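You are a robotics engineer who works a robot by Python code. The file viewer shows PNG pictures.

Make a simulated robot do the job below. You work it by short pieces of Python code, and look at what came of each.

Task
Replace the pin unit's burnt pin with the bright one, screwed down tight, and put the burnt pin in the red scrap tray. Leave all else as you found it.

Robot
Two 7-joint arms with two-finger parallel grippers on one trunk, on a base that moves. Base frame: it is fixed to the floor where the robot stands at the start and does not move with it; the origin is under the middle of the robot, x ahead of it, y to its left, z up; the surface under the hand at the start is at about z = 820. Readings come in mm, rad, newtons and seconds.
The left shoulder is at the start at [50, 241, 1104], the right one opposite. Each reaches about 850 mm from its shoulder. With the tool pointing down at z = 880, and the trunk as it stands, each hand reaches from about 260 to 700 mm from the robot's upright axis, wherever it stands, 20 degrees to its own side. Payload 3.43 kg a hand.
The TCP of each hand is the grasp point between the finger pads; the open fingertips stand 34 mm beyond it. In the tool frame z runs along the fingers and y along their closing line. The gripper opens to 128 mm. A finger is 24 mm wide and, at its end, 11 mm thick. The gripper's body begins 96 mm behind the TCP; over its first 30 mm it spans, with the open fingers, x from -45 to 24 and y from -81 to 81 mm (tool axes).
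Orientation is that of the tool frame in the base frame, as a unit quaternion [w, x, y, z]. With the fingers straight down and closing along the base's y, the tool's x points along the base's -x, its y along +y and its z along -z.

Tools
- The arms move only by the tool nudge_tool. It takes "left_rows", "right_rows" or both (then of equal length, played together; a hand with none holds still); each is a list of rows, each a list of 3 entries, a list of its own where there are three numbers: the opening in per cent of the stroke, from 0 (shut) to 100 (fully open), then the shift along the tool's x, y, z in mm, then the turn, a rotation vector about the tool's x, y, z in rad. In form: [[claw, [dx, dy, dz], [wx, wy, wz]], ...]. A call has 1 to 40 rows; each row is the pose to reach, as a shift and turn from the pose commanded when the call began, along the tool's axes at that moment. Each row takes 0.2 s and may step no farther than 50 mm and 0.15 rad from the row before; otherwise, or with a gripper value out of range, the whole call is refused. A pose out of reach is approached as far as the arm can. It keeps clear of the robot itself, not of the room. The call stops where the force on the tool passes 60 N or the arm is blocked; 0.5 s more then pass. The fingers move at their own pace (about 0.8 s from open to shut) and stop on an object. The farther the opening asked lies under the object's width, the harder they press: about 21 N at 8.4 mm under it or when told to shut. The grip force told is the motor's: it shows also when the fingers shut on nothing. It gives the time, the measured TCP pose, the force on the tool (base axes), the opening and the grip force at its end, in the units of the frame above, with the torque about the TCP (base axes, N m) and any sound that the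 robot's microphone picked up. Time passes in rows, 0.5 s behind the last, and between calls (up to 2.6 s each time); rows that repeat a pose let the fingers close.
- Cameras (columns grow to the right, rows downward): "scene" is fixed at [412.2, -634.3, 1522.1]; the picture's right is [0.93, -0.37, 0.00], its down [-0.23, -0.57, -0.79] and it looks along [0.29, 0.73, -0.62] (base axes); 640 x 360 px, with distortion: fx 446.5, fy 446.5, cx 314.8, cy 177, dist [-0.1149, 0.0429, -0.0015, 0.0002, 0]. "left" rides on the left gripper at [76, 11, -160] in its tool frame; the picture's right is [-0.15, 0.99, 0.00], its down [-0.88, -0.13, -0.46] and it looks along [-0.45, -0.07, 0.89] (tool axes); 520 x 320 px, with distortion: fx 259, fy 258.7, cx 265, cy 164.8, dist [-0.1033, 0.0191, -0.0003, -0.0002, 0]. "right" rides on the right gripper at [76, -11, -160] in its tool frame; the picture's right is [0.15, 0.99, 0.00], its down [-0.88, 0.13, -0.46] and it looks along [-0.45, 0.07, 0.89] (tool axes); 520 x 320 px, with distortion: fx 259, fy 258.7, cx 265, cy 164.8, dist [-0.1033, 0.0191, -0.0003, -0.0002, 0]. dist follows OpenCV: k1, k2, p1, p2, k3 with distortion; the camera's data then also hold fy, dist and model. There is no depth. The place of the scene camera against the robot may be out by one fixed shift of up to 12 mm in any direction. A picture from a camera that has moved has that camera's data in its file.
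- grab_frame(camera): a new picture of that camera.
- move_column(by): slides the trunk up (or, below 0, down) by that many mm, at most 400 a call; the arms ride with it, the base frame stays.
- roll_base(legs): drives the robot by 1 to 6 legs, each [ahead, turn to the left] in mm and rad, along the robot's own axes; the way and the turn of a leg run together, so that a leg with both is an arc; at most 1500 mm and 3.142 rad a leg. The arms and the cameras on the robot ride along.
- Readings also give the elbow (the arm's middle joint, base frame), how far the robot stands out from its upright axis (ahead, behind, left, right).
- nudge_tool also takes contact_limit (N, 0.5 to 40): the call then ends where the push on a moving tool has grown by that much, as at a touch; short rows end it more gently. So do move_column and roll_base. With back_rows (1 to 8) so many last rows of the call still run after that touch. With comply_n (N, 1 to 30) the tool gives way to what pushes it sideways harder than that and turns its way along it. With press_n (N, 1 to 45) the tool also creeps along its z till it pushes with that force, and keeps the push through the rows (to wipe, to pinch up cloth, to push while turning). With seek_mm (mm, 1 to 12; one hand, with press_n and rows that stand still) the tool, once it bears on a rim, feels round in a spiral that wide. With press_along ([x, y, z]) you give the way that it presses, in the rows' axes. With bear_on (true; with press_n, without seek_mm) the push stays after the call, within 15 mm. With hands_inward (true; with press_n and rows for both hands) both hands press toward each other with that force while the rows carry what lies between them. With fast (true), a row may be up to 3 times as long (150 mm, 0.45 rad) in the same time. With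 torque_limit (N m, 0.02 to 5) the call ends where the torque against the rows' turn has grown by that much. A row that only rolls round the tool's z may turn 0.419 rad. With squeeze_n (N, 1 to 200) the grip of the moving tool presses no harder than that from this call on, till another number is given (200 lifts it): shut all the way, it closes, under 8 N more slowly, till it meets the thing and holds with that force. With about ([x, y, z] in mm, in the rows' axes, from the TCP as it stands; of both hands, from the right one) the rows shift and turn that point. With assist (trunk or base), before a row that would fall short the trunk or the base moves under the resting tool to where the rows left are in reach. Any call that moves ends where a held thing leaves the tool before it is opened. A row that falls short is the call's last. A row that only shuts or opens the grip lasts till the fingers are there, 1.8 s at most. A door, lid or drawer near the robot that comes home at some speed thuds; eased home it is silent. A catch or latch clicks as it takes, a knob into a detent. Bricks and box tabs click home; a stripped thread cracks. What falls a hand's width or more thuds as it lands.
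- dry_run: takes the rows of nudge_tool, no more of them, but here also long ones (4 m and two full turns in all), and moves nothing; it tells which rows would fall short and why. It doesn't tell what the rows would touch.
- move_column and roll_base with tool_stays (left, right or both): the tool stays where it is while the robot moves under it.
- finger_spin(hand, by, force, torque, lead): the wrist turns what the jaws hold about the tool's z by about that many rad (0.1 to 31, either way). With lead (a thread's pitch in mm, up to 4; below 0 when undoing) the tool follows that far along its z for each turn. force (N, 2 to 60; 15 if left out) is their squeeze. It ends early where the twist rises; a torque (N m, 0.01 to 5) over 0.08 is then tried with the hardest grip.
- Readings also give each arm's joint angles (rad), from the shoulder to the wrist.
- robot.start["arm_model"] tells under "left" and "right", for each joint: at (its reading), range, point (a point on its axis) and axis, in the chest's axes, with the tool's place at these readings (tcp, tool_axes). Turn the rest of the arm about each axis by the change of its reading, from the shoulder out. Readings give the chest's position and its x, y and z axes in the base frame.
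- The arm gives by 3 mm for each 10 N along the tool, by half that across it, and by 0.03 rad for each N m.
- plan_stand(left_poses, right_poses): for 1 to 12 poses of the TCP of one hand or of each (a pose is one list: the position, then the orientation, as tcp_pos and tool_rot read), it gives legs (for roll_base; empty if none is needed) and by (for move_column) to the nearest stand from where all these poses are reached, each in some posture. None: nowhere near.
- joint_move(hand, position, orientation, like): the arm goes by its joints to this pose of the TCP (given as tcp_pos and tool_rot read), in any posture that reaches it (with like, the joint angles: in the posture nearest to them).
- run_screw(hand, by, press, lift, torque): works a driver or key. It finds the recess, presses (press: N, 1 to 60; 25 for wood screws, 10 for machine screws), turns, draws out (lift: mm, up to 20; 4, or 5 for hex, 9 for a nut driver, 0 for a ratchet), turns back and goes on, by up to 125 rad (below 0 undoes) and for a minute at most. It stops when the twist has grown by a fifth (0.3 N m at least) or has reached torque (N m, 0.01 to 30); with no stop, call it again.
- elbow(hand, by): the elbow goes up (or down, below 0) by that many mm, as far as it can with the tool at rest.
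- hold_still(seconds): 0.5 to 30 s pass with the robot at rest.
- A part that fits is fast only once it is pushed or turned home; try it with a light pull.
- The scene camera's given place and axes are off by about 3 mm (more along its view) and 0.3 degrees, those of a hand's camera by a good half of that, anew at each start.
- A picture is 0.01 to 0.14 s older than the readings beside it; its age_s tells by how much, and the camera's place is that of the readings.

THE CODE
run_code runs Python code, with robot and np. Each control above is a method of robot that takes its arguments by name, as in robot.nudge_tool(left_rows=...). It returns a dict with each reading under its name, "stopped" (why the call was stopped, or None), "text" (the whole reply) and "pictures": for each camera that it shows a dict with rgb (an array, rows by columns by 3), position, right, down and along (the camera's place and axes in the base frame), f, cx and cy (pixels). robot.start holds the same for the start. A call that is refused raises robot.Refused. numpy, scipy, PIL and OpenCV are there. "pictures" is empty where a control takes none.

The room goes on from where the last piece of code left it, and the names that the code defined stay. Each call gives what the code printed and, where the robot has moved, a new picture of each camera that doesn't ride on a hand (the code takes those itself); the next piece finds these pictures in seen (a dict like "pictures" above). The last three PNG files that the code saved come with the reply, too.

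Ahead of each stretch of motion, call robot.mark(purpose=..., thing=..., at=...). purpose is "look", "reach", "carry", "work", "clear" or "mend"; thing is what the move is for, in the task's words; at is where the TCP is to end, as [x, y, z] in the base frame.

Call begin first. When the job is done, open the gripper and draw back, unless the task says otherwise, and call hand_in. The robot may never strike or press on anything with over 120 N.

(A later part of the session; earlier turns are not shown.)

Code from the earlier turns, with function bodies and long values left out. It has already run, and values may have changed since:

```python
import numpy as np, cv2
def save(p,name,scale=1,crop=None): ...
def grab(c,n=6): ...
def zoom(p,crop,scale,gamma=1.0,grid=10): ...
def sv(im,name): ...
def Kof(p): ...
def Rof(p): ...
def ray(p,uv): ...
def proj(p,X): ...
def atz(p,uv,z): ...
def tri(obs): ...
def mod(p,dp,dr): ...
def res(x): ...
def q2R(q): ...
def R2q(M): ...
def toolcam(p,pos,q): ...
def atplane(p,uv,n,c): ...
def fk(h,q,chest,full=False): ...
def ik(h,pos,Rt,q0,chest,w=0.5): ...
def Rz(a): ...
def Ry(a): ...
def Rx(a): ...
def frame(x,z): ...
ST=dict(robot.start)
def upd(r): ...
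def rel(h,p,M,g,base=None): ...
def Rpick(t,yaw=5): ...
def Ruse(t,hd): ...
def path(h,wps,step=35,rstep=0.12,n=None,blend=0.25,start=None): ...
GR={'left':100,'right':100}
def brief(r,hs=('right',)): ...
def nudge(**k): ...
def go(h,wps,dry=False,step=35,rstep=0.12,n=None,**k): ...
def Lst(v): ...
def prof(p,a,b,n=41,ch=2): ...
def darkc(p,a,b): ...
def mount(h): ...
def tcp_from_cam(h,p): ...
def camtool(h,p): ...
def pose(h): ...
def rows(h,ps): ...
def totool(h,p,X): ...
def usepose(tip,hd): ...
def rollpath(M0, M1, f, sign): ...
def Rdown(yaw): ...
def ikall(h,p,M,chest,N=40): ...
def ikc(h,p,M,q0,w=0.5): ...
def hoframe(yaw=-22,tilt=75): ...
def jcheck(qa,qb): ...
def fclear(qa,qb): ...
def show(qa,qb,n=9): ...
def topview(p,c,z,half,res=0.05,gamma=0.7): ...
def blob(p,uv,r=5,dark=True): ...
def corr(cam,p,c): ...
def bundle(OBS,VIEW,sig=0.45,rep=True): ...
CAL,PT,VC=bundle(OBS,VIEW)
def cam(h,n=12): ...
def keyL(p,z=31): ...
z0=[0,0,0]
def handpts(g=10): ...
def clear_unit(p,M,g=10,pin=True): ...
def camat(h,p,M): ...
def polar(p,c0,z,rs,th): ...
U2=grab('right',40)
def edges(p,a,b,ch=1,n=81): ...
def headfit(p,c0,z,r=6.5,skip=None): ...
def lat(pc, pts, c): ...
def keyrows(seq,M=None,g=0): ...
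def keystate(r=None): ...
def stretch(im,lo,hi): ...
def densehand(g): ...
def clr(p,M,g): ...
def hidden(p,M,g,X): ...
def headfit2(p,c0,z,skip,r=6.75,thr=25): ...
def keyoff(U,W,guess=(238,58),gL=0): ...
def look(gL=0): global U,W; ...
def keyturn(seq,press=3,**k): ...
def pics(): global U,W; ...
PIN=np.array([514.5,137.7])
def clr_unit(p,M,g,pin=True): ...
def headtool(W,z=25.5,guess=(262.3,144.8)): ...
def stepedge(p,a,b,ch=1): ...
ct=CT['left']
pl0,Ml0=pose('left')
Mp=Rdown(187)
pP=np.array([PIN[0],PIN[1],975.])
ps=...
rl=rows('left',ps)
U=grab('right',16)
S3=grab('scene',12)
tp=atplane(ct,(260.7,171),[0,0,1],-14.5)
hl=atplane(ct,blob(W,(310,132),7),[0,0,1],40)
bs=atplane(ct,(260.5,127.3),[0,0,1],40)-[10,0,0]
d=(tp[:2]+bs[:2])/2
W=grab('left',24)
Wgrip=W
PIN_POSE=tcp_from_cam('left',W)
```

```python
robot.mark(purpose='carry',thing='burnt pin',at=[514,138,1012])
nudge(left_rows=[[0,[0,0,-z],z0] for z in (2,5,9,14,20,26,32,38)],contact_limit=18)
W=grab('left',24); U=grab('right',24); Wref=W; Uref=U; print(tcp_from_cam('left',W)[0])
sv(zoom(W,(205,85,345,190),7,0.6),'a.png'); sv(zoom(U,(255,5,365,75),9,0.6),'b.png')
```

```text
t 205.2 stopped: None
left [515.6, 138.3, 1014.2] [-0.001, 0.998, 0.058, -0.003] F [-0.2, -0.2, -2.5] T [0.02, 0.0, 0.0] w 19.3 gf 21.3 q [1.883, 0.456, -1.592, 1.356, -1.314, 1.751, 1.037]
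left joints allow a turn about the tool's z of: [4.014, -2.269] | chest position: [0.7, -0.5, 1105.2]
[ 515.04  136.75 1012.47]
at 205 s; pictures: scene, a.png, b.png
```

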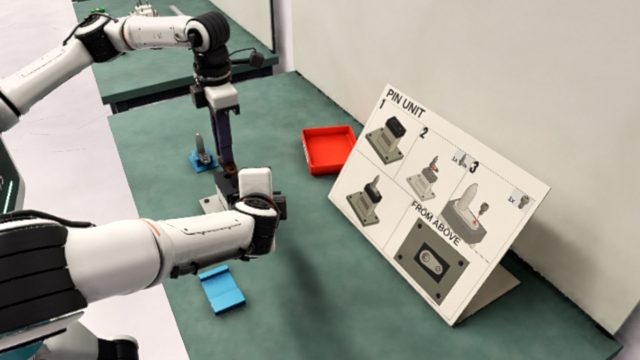

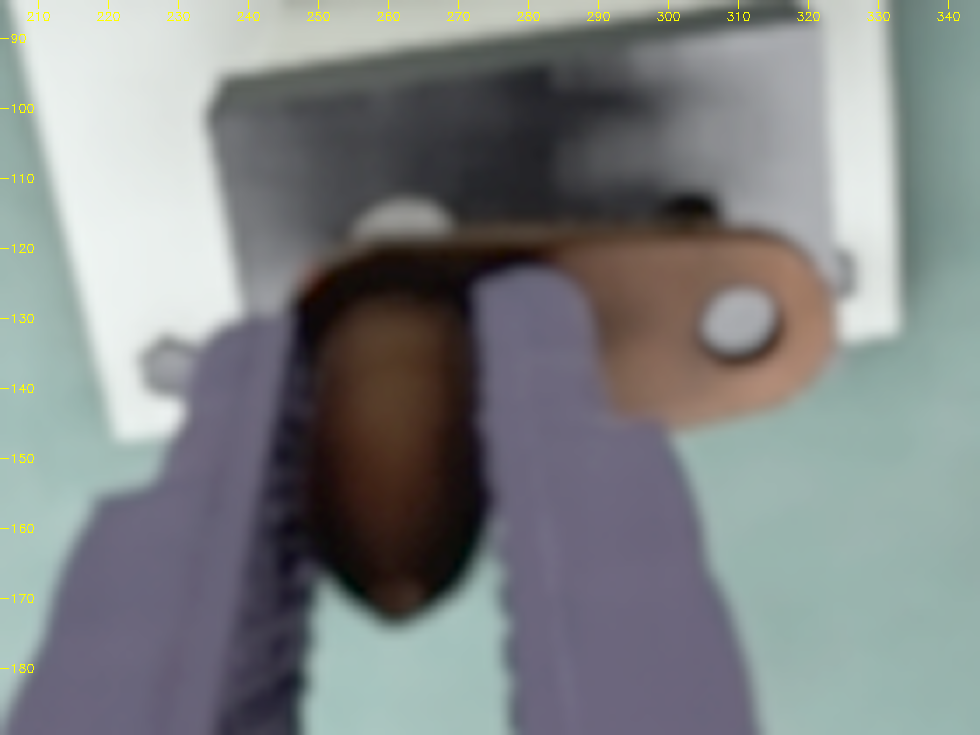

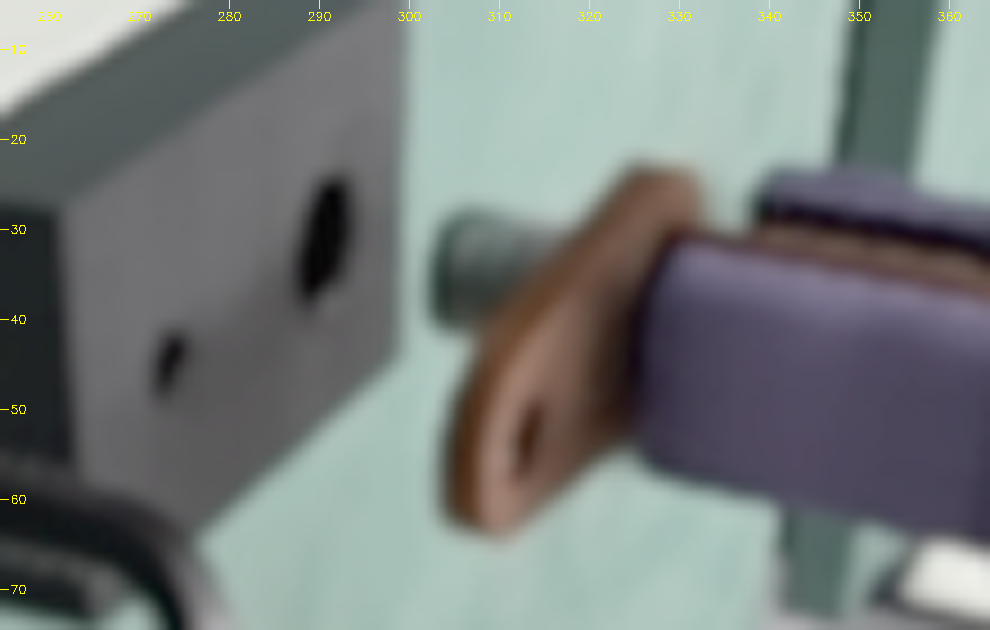

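```python
Sc=VC['S']
print('rim near-right',tri([(Sc,(310.5,166.3)),(VC['U1'],(316,59.5))]))
print('rim near-left',tri([(Sc,(301.7,128.7)),(VC['U1'],(381.5,22.5))]))
print('foot near-right',atz(VC['U1'],(305.5,49),820),atz(Sc,(312,176),820),'foot near-left',atz(VC['U1'],(370,12),820))
for z in (850,):
    print([atz(Sc,uv,z).round() for uv in [(301.7,128.7),(349,124.5),(310.5,166.3),(343,163)]])
U2c=corr('right',U2,CAL['right'])
print('card foot left',tri([(Sc,(328,196.5)),(VC['U1'],(267,82.5)),(U2c,(257,12.5))]))
print('card top left',tri([(Sc,(387.5,84)),(VC['U1'],(363.5,193))]))
print('wall',[atz(Sc,uv,820).round() for uv in [(298,71),(345,111),(362,126)]])
```

```text
rim near-right (array([732.47, 197.16, 852.22]), [array([0. , 0.1]), array([0.2, 0. ])])
rim near-left (array([772.3 , 365.43, 855.97]), [array([0. , 0.1]), array([0.2, 0. ])])
foot near-right [735.24 199.23 820.  ] [736.55 197.8  820.  ] foot near-left [774.67 369.57 820.  ]
[array([776., 375., 850.]), array([910., 345., 850.]), array([734., 200., 850.]), array([816., 182., 850.])]
card foot left (array([738.54, 101.45, 826.44]), [array([-0.4,  0.2]), array([-0.2,  2.2]), array([-1.3, -1.9])])
card top left (array([ 889.02,  129.12, 1083.44]), [array([-0.2, -0.5]), array([-0.6, -0.2])])
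wall [array([920., 799., 820.]), array([955., 467., 820.]), array([965., 367., 820.])]
at 205 s; pictures: none, as the robot has not moved
```

```python
def Rtray(t,az=-4): return Rz(az)@Ry(-t)@Rdown(180)
Mt=Rtray(62); pT=np.array([801,277,862.]); print(Mt)
pl0,Ml0=pose('left')
wps=[(np.array([545,165,1030]),Rtray(8,5),0),(np.array([690,255,990]),Rtray(40,0),0),(pT+[-4,0,45],Rtray(60),0),(pT+[0,0,10],Mt,0)]
ps=path('left',wps,step=32)
PINP=np.array([[0,0,65],[8,0,65],[-8,0,65],[-16,0,45],[0,51,45],[-11,40,45],[0,-16,45]])
for p,M,g in ps: 
    Wd=p+densehand(16)@M.T; Pp=p+PINP@M.T
    print(p.round(),clr_unit(p,M,16,pin=False),'pin low',Pp[:,2].min().round(),'hand low',Wd[:,2].min().round(),'ymin',Wd[Wd[:,0]>720,1].min().round() if (Wd[:,0]>720).any() else '')
rl=rows('left',ps); print(robot.dry_run(left_rows=rl+[rel('left',pT-[0,0,4],Mt,0,(pl0,Ml0))])['text'])
```

```text
[[ 0.47 -0.07  0.88]
 [-0.03 -1.   -0.06]
 [ 0.88 -0.   -0.47]]
[ 519.  141. 1016.] 46 pin low 951.0 hand low 982.0 ymin 
[ 531.  153. 1025.] 55 pin low 960.0 hand low 991.0 ymin 
[ 553.  171. 1030.] 59 pin low 964.0 hand low 994.0 ymin 
[ 577.  190. 1027.] 68 pin low 962.0 hand low 991.0 ymin 
[ 603.  209. 1021.] 88 pin low 957.0 hand low 985.0 ymin 
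[ 630.  227. 1013.] 115 pin low 951.0 hand low 977.0 ymin 
[ 657.  242. 1003.] 128 pin low 944.0 hand low 968.0 ymin 
[684. 253. 993.] 116 pin low 937.0 hand low 959.0 ymin 
[711. 261. 981.] 113 pin low 928.0 hand low 948.0 ymin 239.0
[741. 267. 965.] 113 pin low 915.0 hand low 933.0 ymin 241.0
[770. 273. 945.] 95 pin low 899.0 hand low 915.0 ymin 247.0
[791. 276. 922.] 74 pin low 880.0 hand low 894.0 ymin 250.0
[799. 277. 898.] 51 pin low 859.0 hand low 871.0 ymin 201.0
[801. 277. 879.] 32 pin low 841.0 hand low 852.0 ymin 201.0
[801. 277. 872.] 25 pin low 834.0 hand low 845.0 ymin 201.0
every row is in reach
at 205 s; pictures: scene
```

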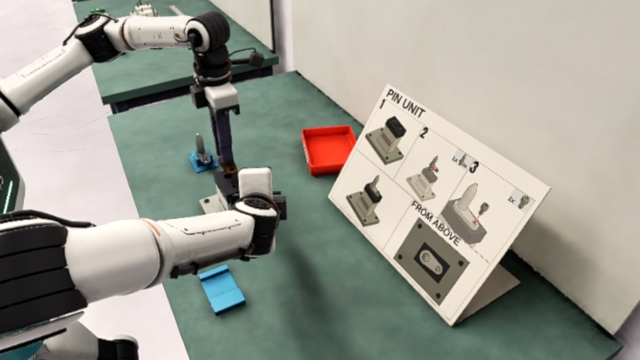

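```python
robot.mark(purpose='carry',thing='burnt pin',at=Lst(pT))
nudge(left_rows=rows('left',path('left',wps,step=32,n=18)))
if ST['left_grip_width']>15:
    M=pose('left')[1]
    nudge(left_rows=[[0,[float(a) for a in M.T@[0,0,-z]],z0] for z in (2.5,5,7,8.5,10,11.5,13,14.5,16)],contact_limit=2.5)
W=grab('left',12); S3=grab('scene',8); print(tcp_from_cam('left',W)[0])
save(W,'a.png',2); sv(zoom(S3,(250,100,370,190),8,0.9),'b.png')
```

```text
t 209.1 stopped: None
left [800.7, 277.5, 872.7] [0.02, 0.857, -0.028, 0.515] F [-0.2, 1.5, -1.9] T [0.01, 0.06, -0.01] w 19.3 gf 21.7 q [1.388, 0.571, -1.644, 0.974, -2.438, 0.41, 0.963]
left joints allow a turn about the tool's z of: [5.061, -3.142] | chest position: [0.4, -0.1, 1103.4]
t 211.4 stopped: stopped in row 9 (left hand): the force on the tool changed by as much as was asked; the commanded pose now lies on the row's line, as far along as the tool got
left [801.0, 277.0, 861.4] [0.02, 0.857, -0.028, 0.515] F [-0.6, -0.5, -1.0] T [0.01, 0.04, -0.01] w 19.3 gf 20.9 q [1.361, 0.552, -1.646, 0.937, -2.464, 0.382, 0.984]
left joints allow a turn about the tool's z of: [5.061, -3.142] | chest position: [-0.5, 0.6, 1106.8] | stopped in row 9 (left hand): the force on the tool changed by as much as was asked; the commanded pose now lies on the row's line, as far along as the tool got
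[802.11 277.9  861.31]
at 211 s; pictures: scene, a.png, b.png
```

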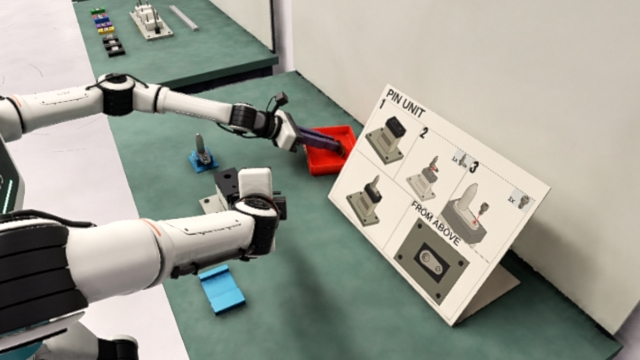

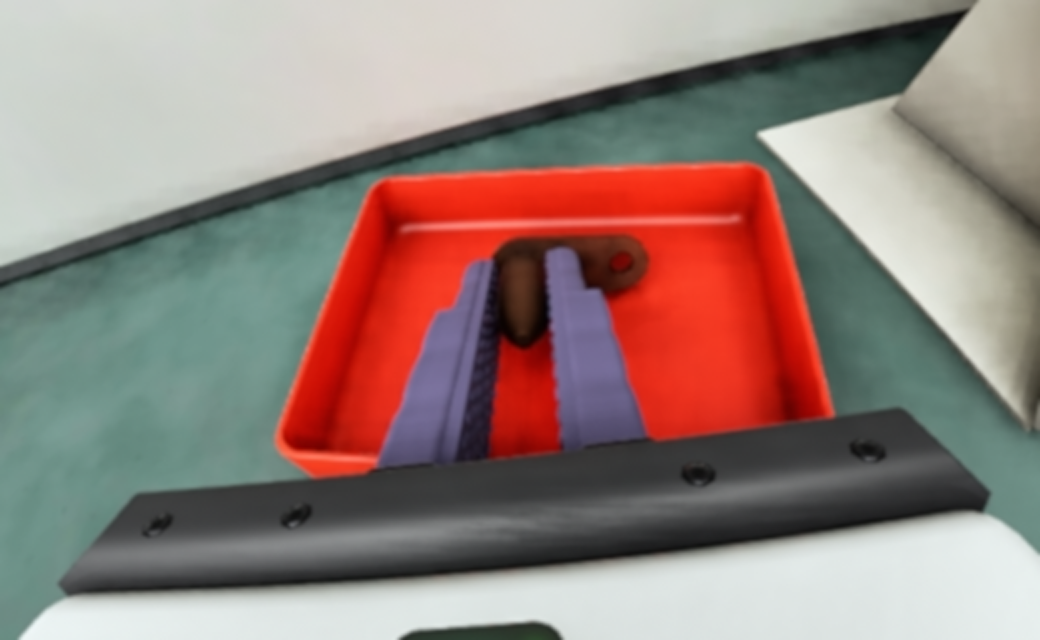

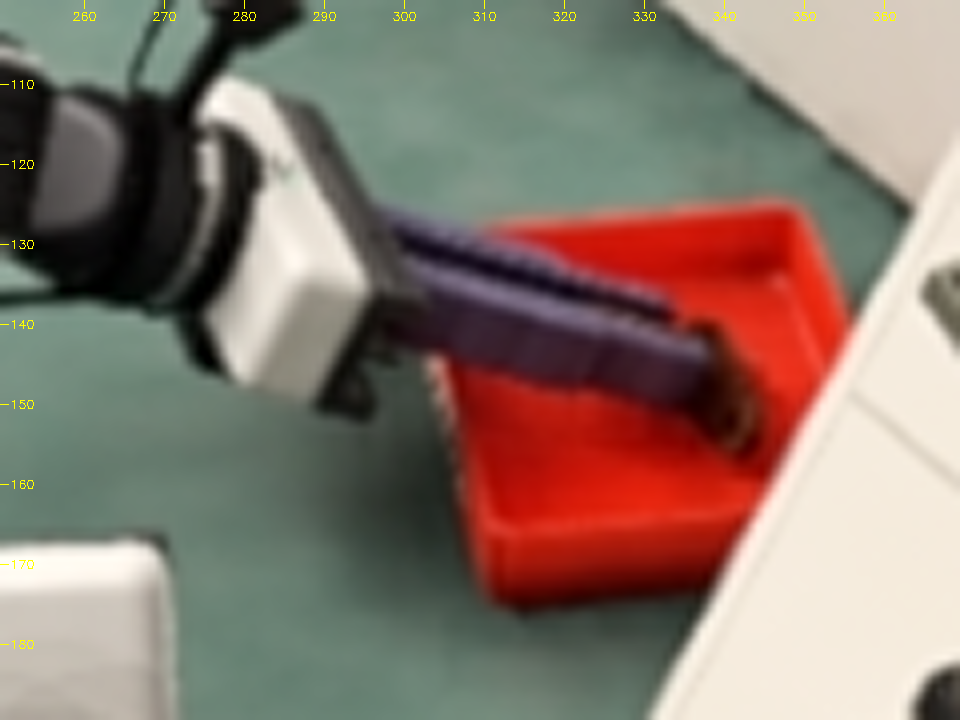

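```python
pl0,Ml0=pose('left')
robot.mark(purpose='clear',thing='burnt pin',at=Lst(pl0+[-25,0,45]))
nudge(left_rows=[[26,z0,z0]])
W=grab('left',8); save(W,'a.png',2)
SP=np.array([486.3,365.5]); pG=np.array([SP[0],SP[1],895.])
wps=[(pl0+[-20,0,40],Rtray(59),26),(np.array([670,310,985]),Rtray(32,2),26),(np.array([520,360,990]),Rtray(4,7),26),(pG+[1,0,55],Rdown(187),26),(pG,Rdown(187),26)]
ps=path('left',wps,step=36); print(len(ps))
for p,M,g in ps:
    Wd=p+densehand(26)@M.T; rad=np.interp(Wd[:,2],[888,900,910],[10,7,2.5])
    print(p.round(),round(np.hypot(np.maximum(np.hypot(Wd[:,0]-SP[0],Wd[:,1]-SP[1])-rad,0),np.maximum(Wd[:,2]-910,0)).min()),end='; ')
rl=rows('left',ps); print(robot.dry_run(left_rows=rl)['text'])
```

```text
t 212.1 stopped: None
left [801.1, 276.9, 861.6] [0.016, 0.856, -0.03, 0.516] F [0.4, 0.2, 0.2] T [0.01, 0.01, -0.01] w 33.5 gf 0.1 q [1.36, 0.55, -1.642, 0.939, -2.482, 0.387, 0.99]
left joints allow a turn about the tool's z of: [5.061, -3.142] | chest position: [-0.6, 0.6, 1106.8]
16
[798. 277. 868.] 75; [790. 278. 887.] 94; [774. 279. 913.] 123; [751. 284. 938.] 151; [724. 292. 962.] 161; [695. 302. 979.] 162; [666. 311. 985.] 160; [634. 322. 987.] 152; [600. 335. 988.] 117; [566. 347. 989.] 83; [535. 356. 990.] 58; [508. 362. 985.] 42; [488. 365. 953.] 19; [487. 366. 923.] 11; [486. 366. 902.] 11; [486. 366. 895.] 11; every row is in reach
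at 212 s; pictures: scene, a.png
```

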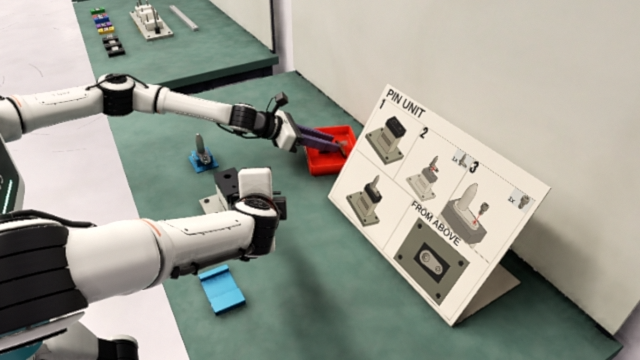

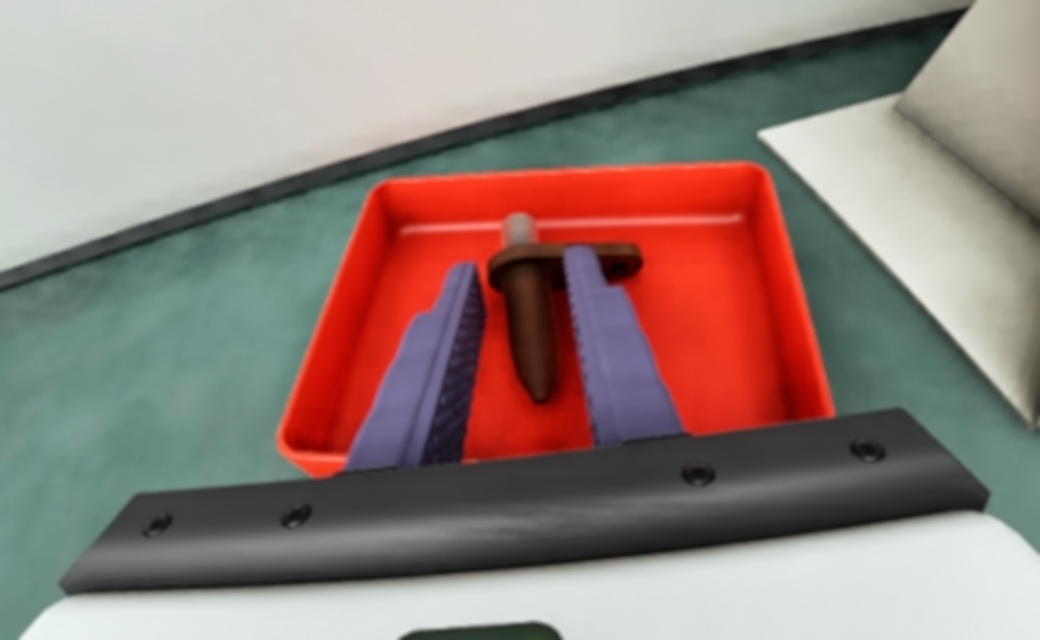

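```python
robot.mark(purpose='reach',thing='bright pin',at=Lst(pG))
go('left',wps,n=20)
W=grab('left',24); print(tcp_from_cam('left',W)[0]); S3=grab('scene',8)
sv(zoom(W,(205,95,345,200),7,0.8),'a.png'); sv(zoom(S3,(290,110,370,190),9,0.9),'b.png')
```

```text
t 216.4 stopped: None
left [487.1, 367.0, 895.5] [0.003, 0.998, 0.061, -0.002] F [0.0, -0.8, -0.4] T [-0.01, 0.03, 0.0] w 33.5 gf 0.0 q [1.726, 1.054, -1.705, 1.585, -1.489, 1.571, 0.646]
left joints allow a turn about the tool's z of: [3.665, -2.269] | chest position: [-0.7, 0.6, 1106.7]
[487.78 365.77 895.  ]
at 216 s; pictures: scene, a.png, b.png
```

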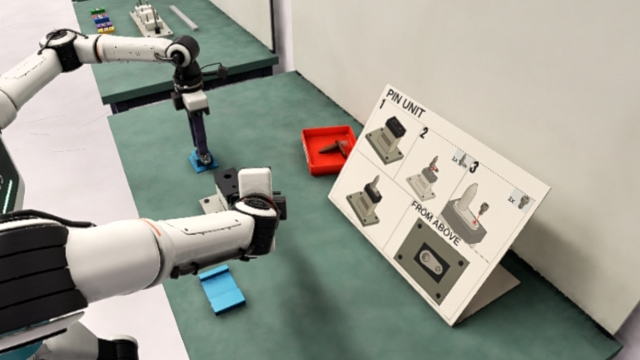

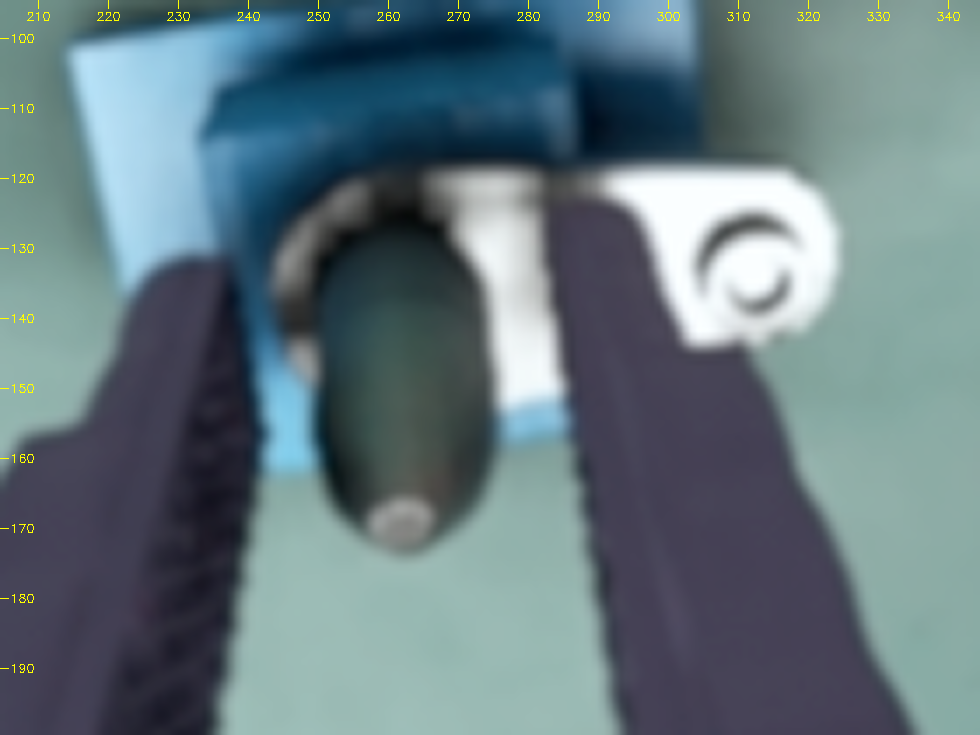

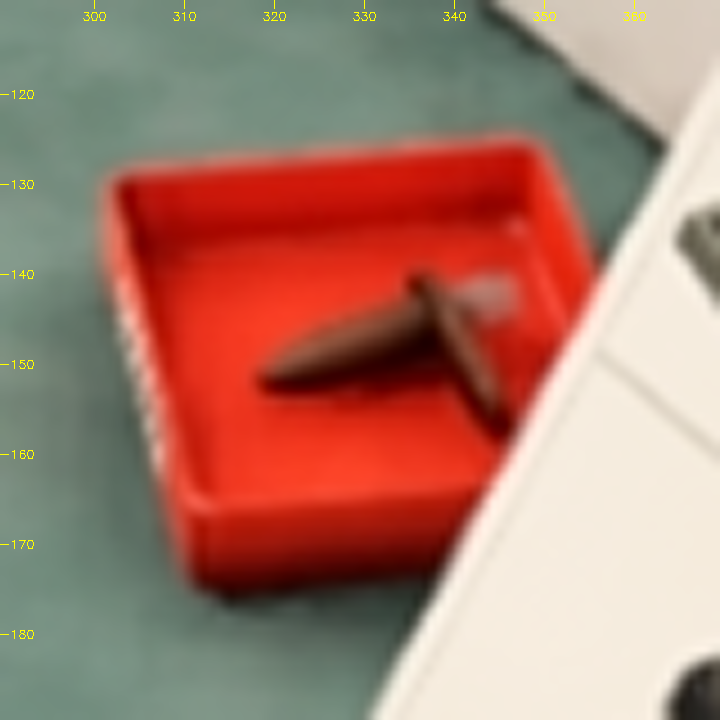

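```python
tp=atplane(ct,(262,169.2),[0,0,1],-15); bs=atplane(ct,(261.7,126.6),[0,0,1],39.5)-[10,0,0]; print(tp,bs)
d=(tp[:2]+bs[:2])/2
robot.mark(purpose='reach',thing='bright pin',at=Lst(pG))
nudge(left_rows=[[20,[d[0],d[1],0.3],z0],[0,[d[0],d[1],0.3],z0],[0,[d[0],d[1],0.3],z0]])
W=grab('left',24); Wg2=W; print(tcp_from_cam('left',W)[0])
sv(np.vstack([zoom(Wgrip,(225,108,335,180),8,0.6),zoom(W,(225,108,335,180),8,0.8)]),'a.png')
```

```text
[  0.59   0.46 -15.  ] [ 0.    1.15 39.5 ]
t 217.8 stopped: None
left [488.0, 365.8, 896.1] [0.003, 0.998, 0.061, -0.002] F [-1.4, 0.8, 0.0] T [0.0, -0.02, -0.01] w 19.3 gf 21.4 q [1.726, 1.052, -1.705, 1.585, -1.489, 1.571, 0.649]
left joints allow a turn about the tool's z of: [3.665, -2.269] | chest position: [-0.8, 0.6, 1106.7]
[487.16 366.02 894.61]
at 218 s; pictures: scene, a.png
```

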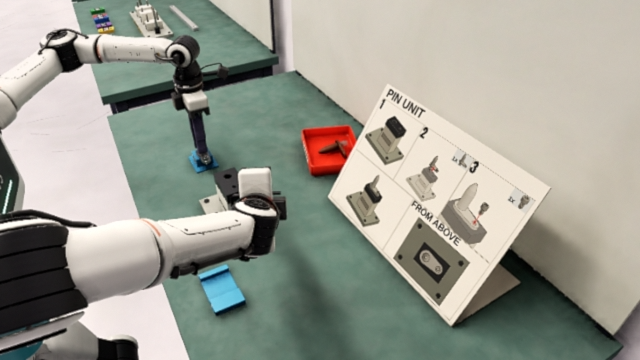

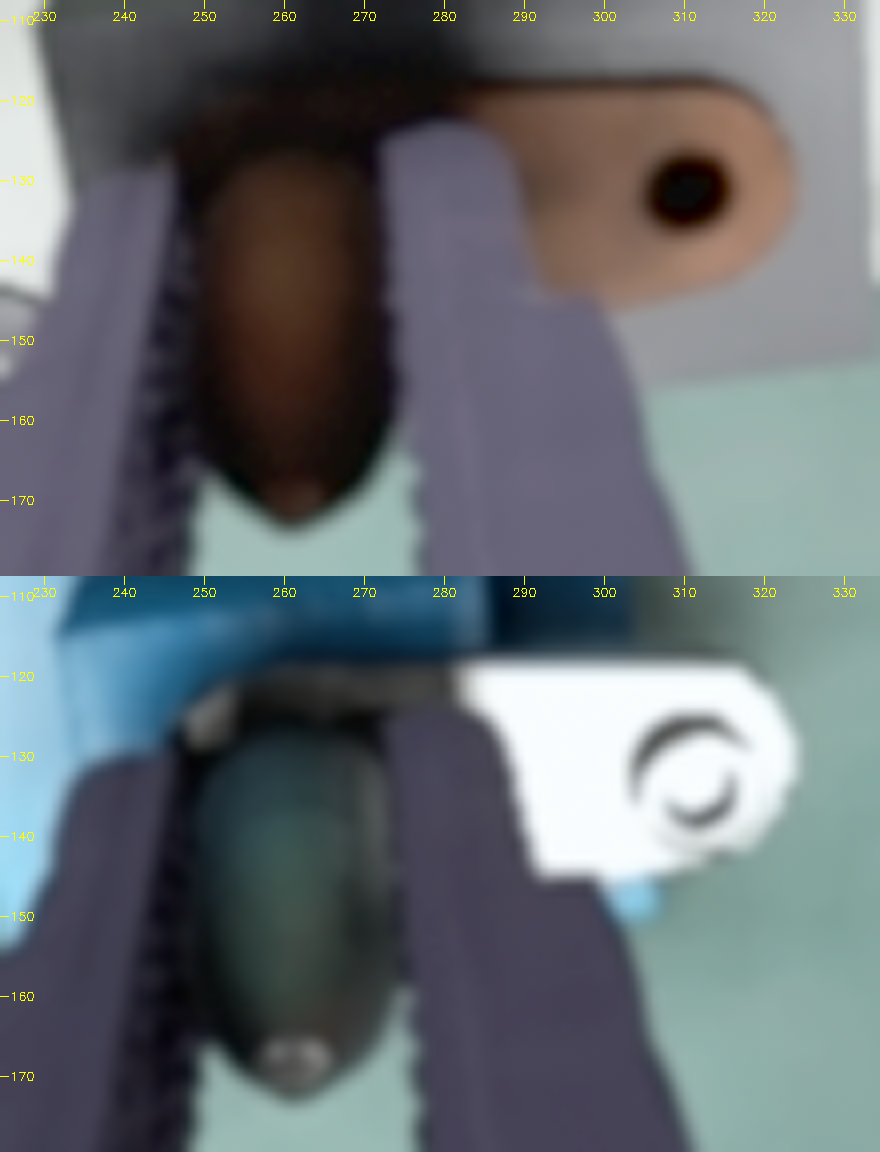

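```python
pl0,Ml0=pose('left')
Mh=q2R([-0.001,0.998,0.058,-0.003]); pHv=np.array([514.7,138.0,1013.0])
up=-Ml0[:,2]
ps=[(pl0+up*z,Ml0,0) for z in (2,6,13,22,33)]+path('left',[(pl0+[2,-14,75],Ml0,0),(np.array([503,245,1024]),Mh,0),(pHv+[-1,18,8],Mh,0),(pHv,Mh,0)],start=(pl0+up*33,Ml0),step=28)
for p,M,g in ps: print(p.round(),end=' ')
rl=rows('left',ps); t=robot.dry_run(left_rows=rl)['text']; print(t)
robot.mark(purpose='carry',thing='bright pin',at=Lst(pHv))
nudge(left_rows=rl)
W=grab('left',24); U=grab('right',24); print(tcp_from_cam('left',W)[0])
sv(np.vstack([zoom(Wref,(215,85,340,160),8,0.7),zoom(W,(215,85,340,160),8,0.7)]),'a.png')
sv(np.vstack([zoom(Uref,(258,15,345,70),10,0.7),zoom(U,(258,15,345,70),10,0.7)]),'b.png')
```

```text
[487. 366. 897.] [487. 366. 901.] [487. 366. 908.] [487. 366. 917.] [487. 366. 928.] [487. 365. 933.] [488. 361. 950.] [489. 351. 971.] [491. 335. 987.] [ 494.  313. 1003.] [ 498.  286. 1015.] [ 501.  259. 1023.] [ 504.  234. 1024.] [ 508.  208. 1024.] [ 511.  181. 1023.] [ 514.  157. 1021.] [ 514.  143. 1016.] [ 515.  138. 1013.] every row is in reach
t 221.9 stopped: None
left [515.2, 138.3, 1013.4] [0.001, 0.998, 0.057, -0.002] F [-0.1, 0.3, -2.7] T [0.01, 0.01, 0.01] w 19.3 gf 20.9 q [1.899, 0.464, -1.613, 1.365, -1.299, 1.735, 1.031]
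left joints allow a turn about the tool's z of: [4.014, -2.269] | chest position: [-0.6, 1.3, 1104.8]
[ 513.75  138.15 1012.97]
at 222 s; pictures: scene, a.png, b.png
```

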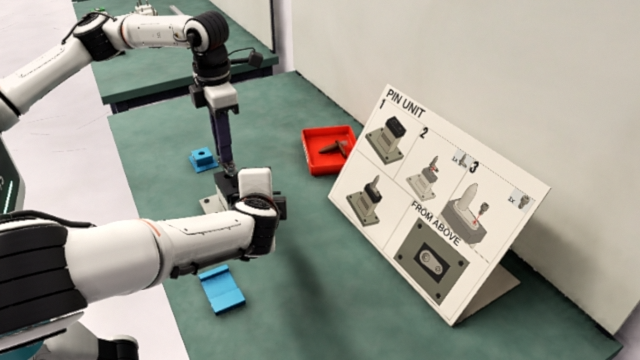

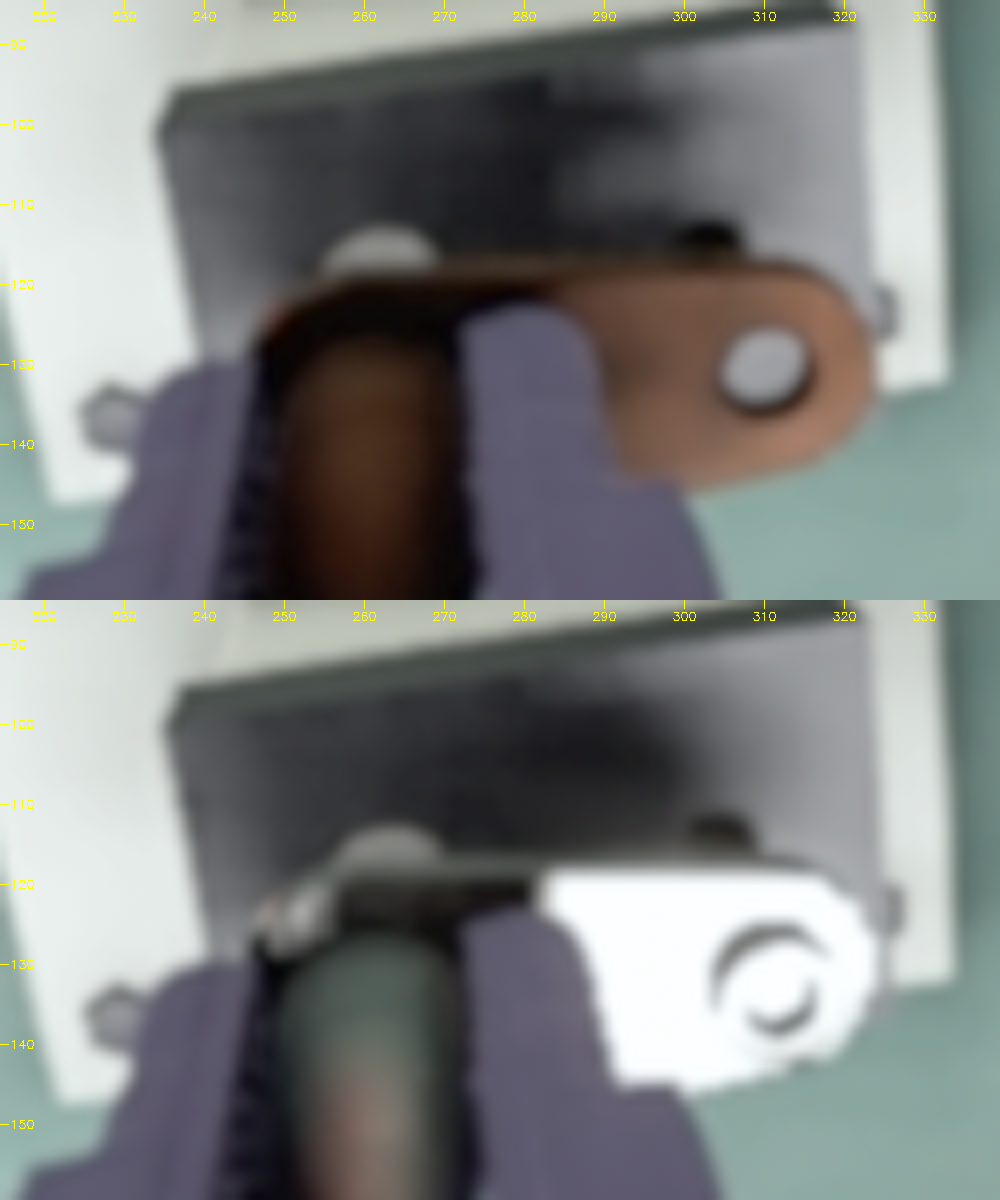

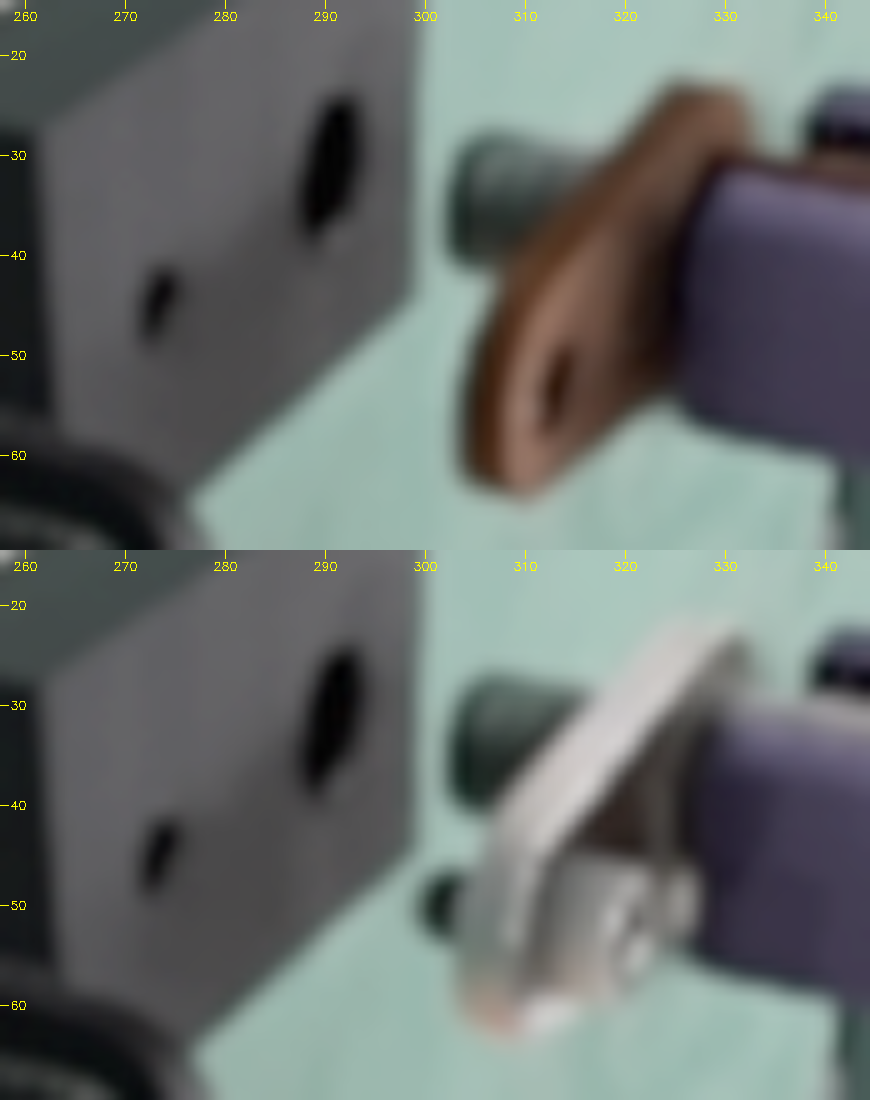

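```python
robot.mark(purpose='carry',thing='bright pin',at=[514.5,138,974.5])
rw=[[0,[0.3,0.9,z],z0] for z in (3,8,13,15.5,17,18.5,20,22,25,28,31,33.5,35.5,37,38,39,40,41)]
r=nudge(left_rows=rw,contact_limit=5)
W=grab('left',24); U=grab('right',24); print(tcp_from_cam('left',W)[0])
sv(np.vstack([zoom(Wgrip,(215,90,340,165),8,0.7),zoom(W,(215,90,340,165),8,0.7)]),'a.png')
sv(zoom(U,(255,10,325,70),14,0.7),'b.png')
```

```text
t 226.2 stopped: stopped in row 18 (left hand): the force on the tool changed by as much as was asked; the commanded pose now lies on the row's line, as far along as the tool got
left [514.4, 137.5, 976.4] [0.001, 0.998, 0.057, -0.002] F [0.3, 0.1, -1.9] T [0.01, 0.0, 0.0] w 19.2 gf 20.8 q [1.855, 0.48, -1.658, 1.414, -1.323, 1.656, 1.049]
left joints allow a turn about the tool's z of: [4.014, -1.92] | chest position: [-0.7, 1.2, 1104.3] | stopped in row 18 (left hand): the force on the tool changed by as much as was asked; the commanded pose now lies on the row's line, as far along as the tool got
[513.39 137.56 975.05]
at 226 s; pictures: scene, a.png, b.png
```

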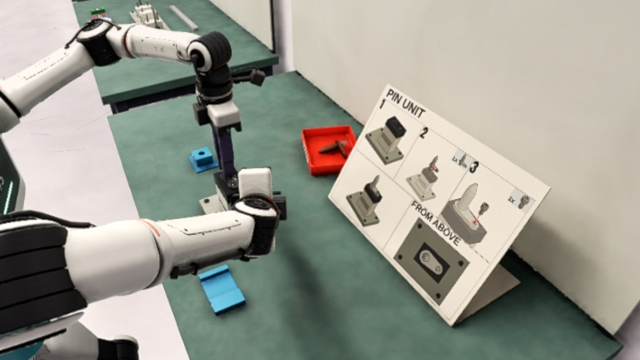

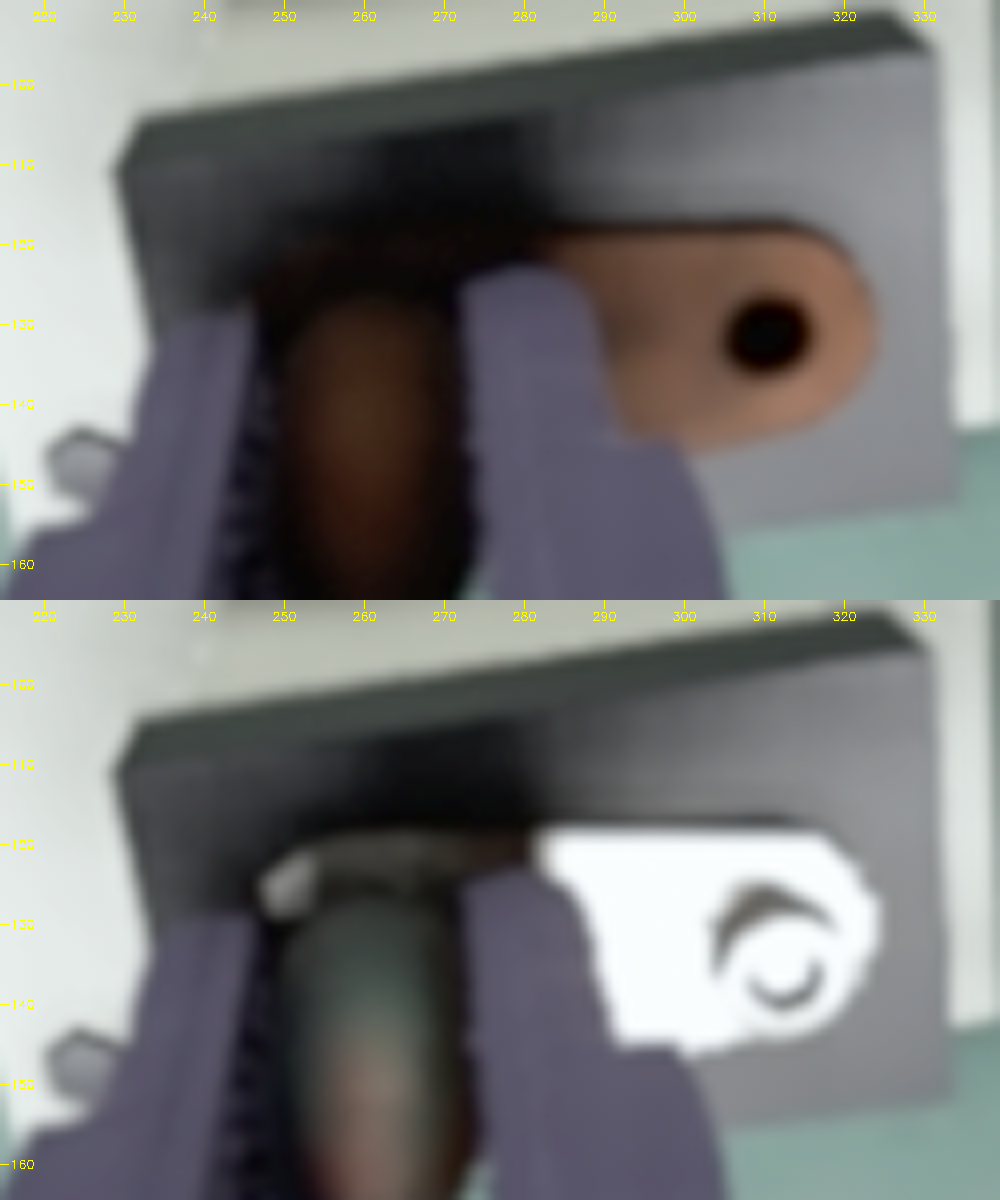

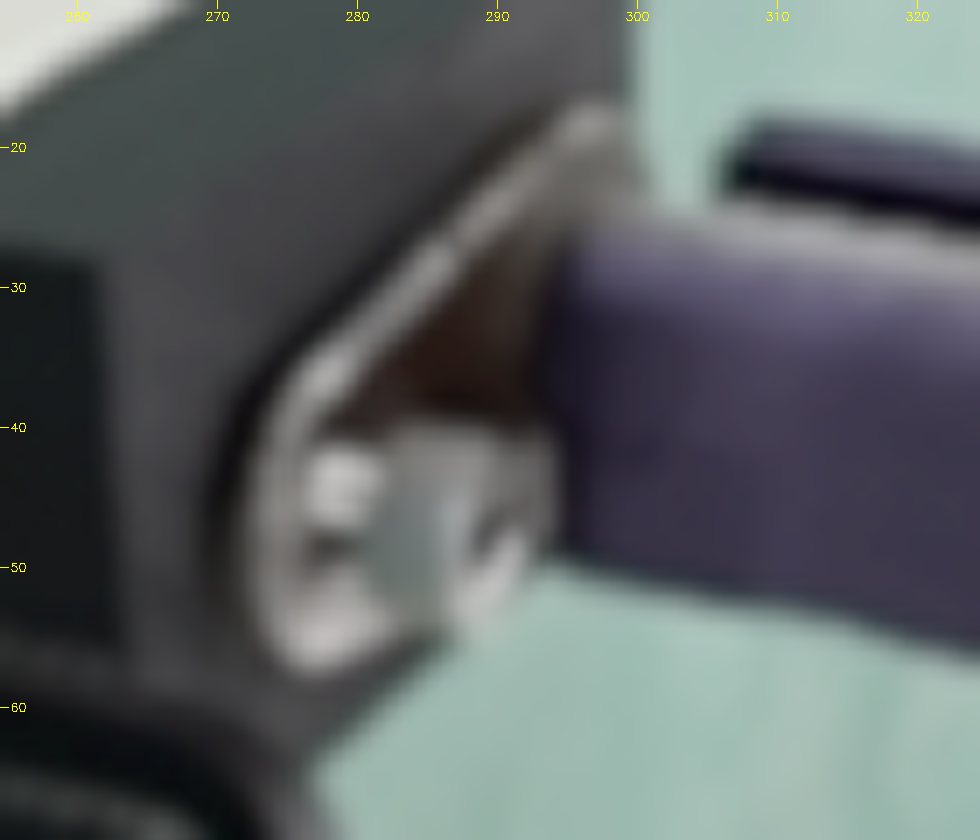

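```python
pl0,Ml0=pose('left')
hs=atplane(ct,(312.4,136.2),[0,0,1],26.8); print(hs,pl0+Ml0@hs)
Mv=Rdown(186.6); tgt=pl0+Ml0@[hs[0],hs[1],0]
robot.mark(purpose='clear',thing='bright pin',at=Lst(pl0))
nudge(left_rows=[[23,[0,0,0.3],z0]])
wps=[(pl0+[0,0,40],Ml0,23),((pl0+tgt)/2+[0,3,62],Mv,22),(tgt+[0,0,46],Mv,18),(tgt+[0,0,14],Mv,17)]
ps=path('left',wps,step=16)
print([((p-tgt).round().tolist(),round(g),clr_unit(p,M,g)) for p,M,g in ps])
```

```text
[ 1.12 39.01 26.8 ] [518.89  98.89 948.29]
t 226.9 stopped: None
left [516.1, 136.4, 974.4] [0.001, 0.998, 0.057, -0.002] F [0.8, -0.3, -0.3] T [0.01, 0.01, 0.01] w 29.2 gf 0.0 q [1.854, 0.48, -1.658, 1.415, -1.325, 1.655, 1.049]
left joints allow a turn about the tool's z of: [4.014, -1.92] | chest position: [-0.8, 1.2, 1104.4]
[([-4.0, 39.0, 3.0], 23, 8), ([-5.0, 39.0, 12.0], 23, 9), ([-6.0, 39.0, 27.0], 23, 8), ([-6.0, 39.0, 41.0], 23, 12), ([-4.0, 31.0, 56.0], 22, 13), ([-2.0, 20.0, 62.0], 22, 16), ([-1.0, 4.0, 53.0], 19, 15), ([0.0, 0.0, 42.0], 18, 15), ([0.0, 0.0, 28.0], 17, 11), ([0.0, 0.0, 18.0], 17, 11), ([0.0, 0.0, 14.0], 17, 11)]
at 227 s; pictures: scene
```

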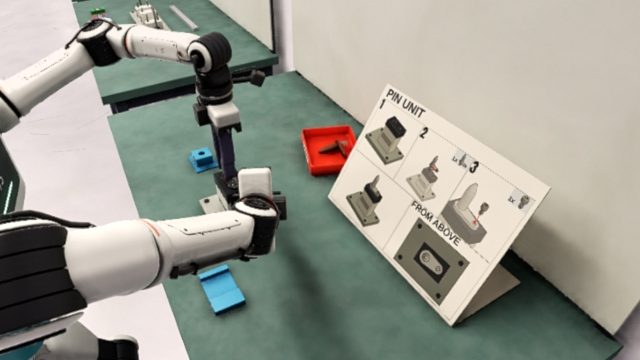

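```python
wps=[(pl0+[0,0,52],Ml0,23),((pl0+tgt)/2+[0,0,70],Mv,22),(tgt+[0,0,52],Mv,18),(tgt+[0,0,13],Mv,17)]
robot.mark(purpose='reach',thing='screw',at=Lst(tgt+[0,0,13]))
go('left',wps,step=17)
W=grab('left',24); U=grab('right',16); print(tcp_from_cam('left',W)[0])
sv(zoom(W,(205,105,315,185),9,0.9),'a.png'); sv(zoom(U,(255,10,325,70),14,0.7),'b.png')
```

```text
t 229.6 stopped: None
left [519.0, 98.2, 987.3] [-0.001, 0.998, 0.057, 0.001] F [0.4, 0.8, 0.3] T [-0.01, 0.01, 0.0] w 22.3 gf 0.1 q [1.864, 0.365, -1.637, 1.33, -1.316, 1.674, 1.084]
left joints allow a turn about the tool's z of: [4.014, -1.92] | chest position: [-0.8, 1.2, 1104.4]
[518.49  98.46 989.87]
at 230 s; pictures: scene, a.png, b.png
```

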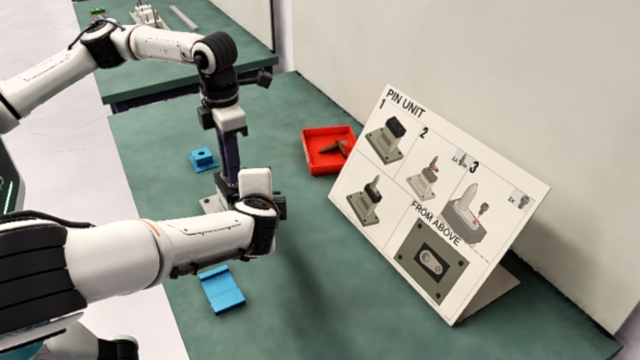

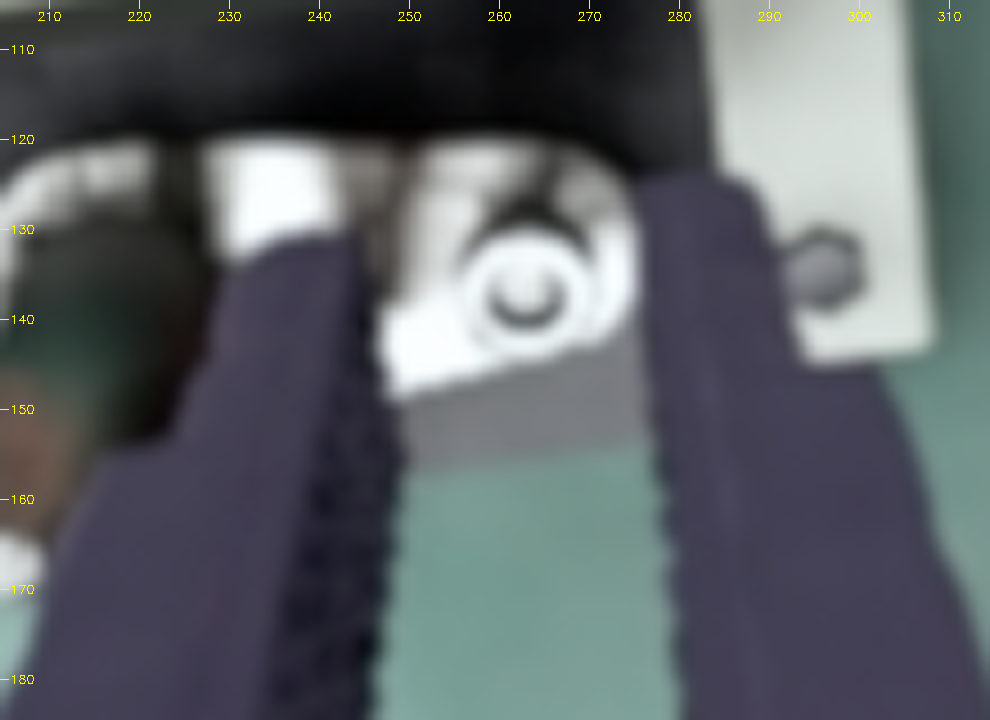

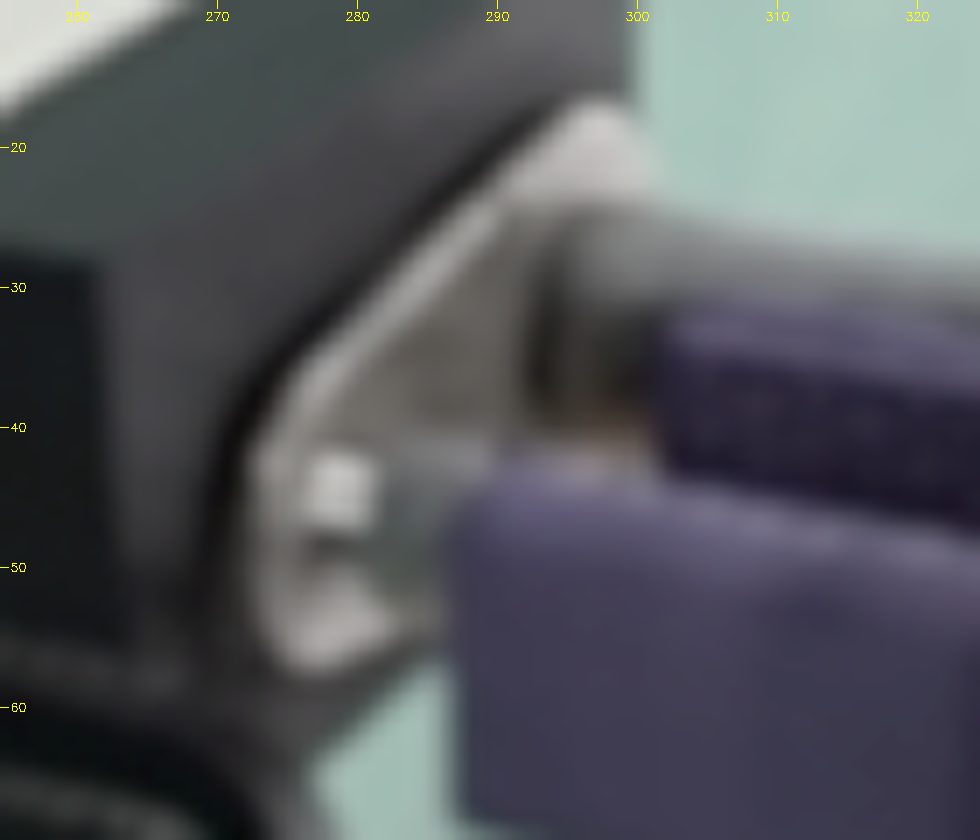

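```python
hs=atplane(ct,(262.9,137.2),[0,0,1],39.8); print(hs)
robot.mark(purpose='reach',thing='screw',at=[519,98,976])
nudge(left_rows=[[17,[hs[0]*f,hs[1]*f,z],z0] for f,z in ((.6,3),(1,7),(1,10.3),(1,11.8))])
Wa=grab('left',16); print(atplane(ct,(262,143.5),[0,0,1],28))
robot.mark(purpose='work',thing='screw',at=[519,98,973.5])
r=upd(robot.finger_spin(hand='left',by=12.57,force=12,lead=1.25)); brief(r,('left',))
W=grab('left',24); U=grab('right',16); print(tcp_from_cam('left',W))
sv(np.vstack([zoom(Wa,(205,115,315,175),8,0.9),zoom(W,(205,115,315,175),8,0.9)]),'a.png'); sv(zoom(U,(255,10,325,70),14,0.7),'b.png')
```

```text
[ 0.8   0.73 39.8 ]
t 230.8 stopped: None
left [519.6, 97.6, 977.6] [0.0, 0.998, 0.057, 0.0] F [-0.2, -0.5, -0.1] T [-0.01, -0.01, 0.0] w 22.3 gf 0.2 q [1.845, 0.365, -1.644, 1.337, -1.328, 1.655, 1.087]
left joints allow a turn about the tool's z of: [4.014, -1.92] | chest position: [-0.8, 1.2, 1104.4]
[ 0.23  0.01 28.  ]
t 269.4 stopped: None
left [519.4, 97.6, 975.8] [-0.004, -0.055, 0.998, 0.0] F [0.1, -0.3, -0.1] T [0.0, -0.01, -0.01] w 20.2 gf 0.1 q [1.672, 0.356, -1.377, 1.337, -1.524, 1.819, -2.037]
chest position: [-0.8, 1.2, 1104.4] | fingers rolled: 12.566 | strokes: 5
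(array([518.93,  98.44, 973.51]), array([[-0.99, -0.11, -0.01],
       [-0.11,  0.99,  0.  ],
       [ 0.01,  0.  , -1.  ]]))
at 269 s; pictures: scene, a.png, b.png
```

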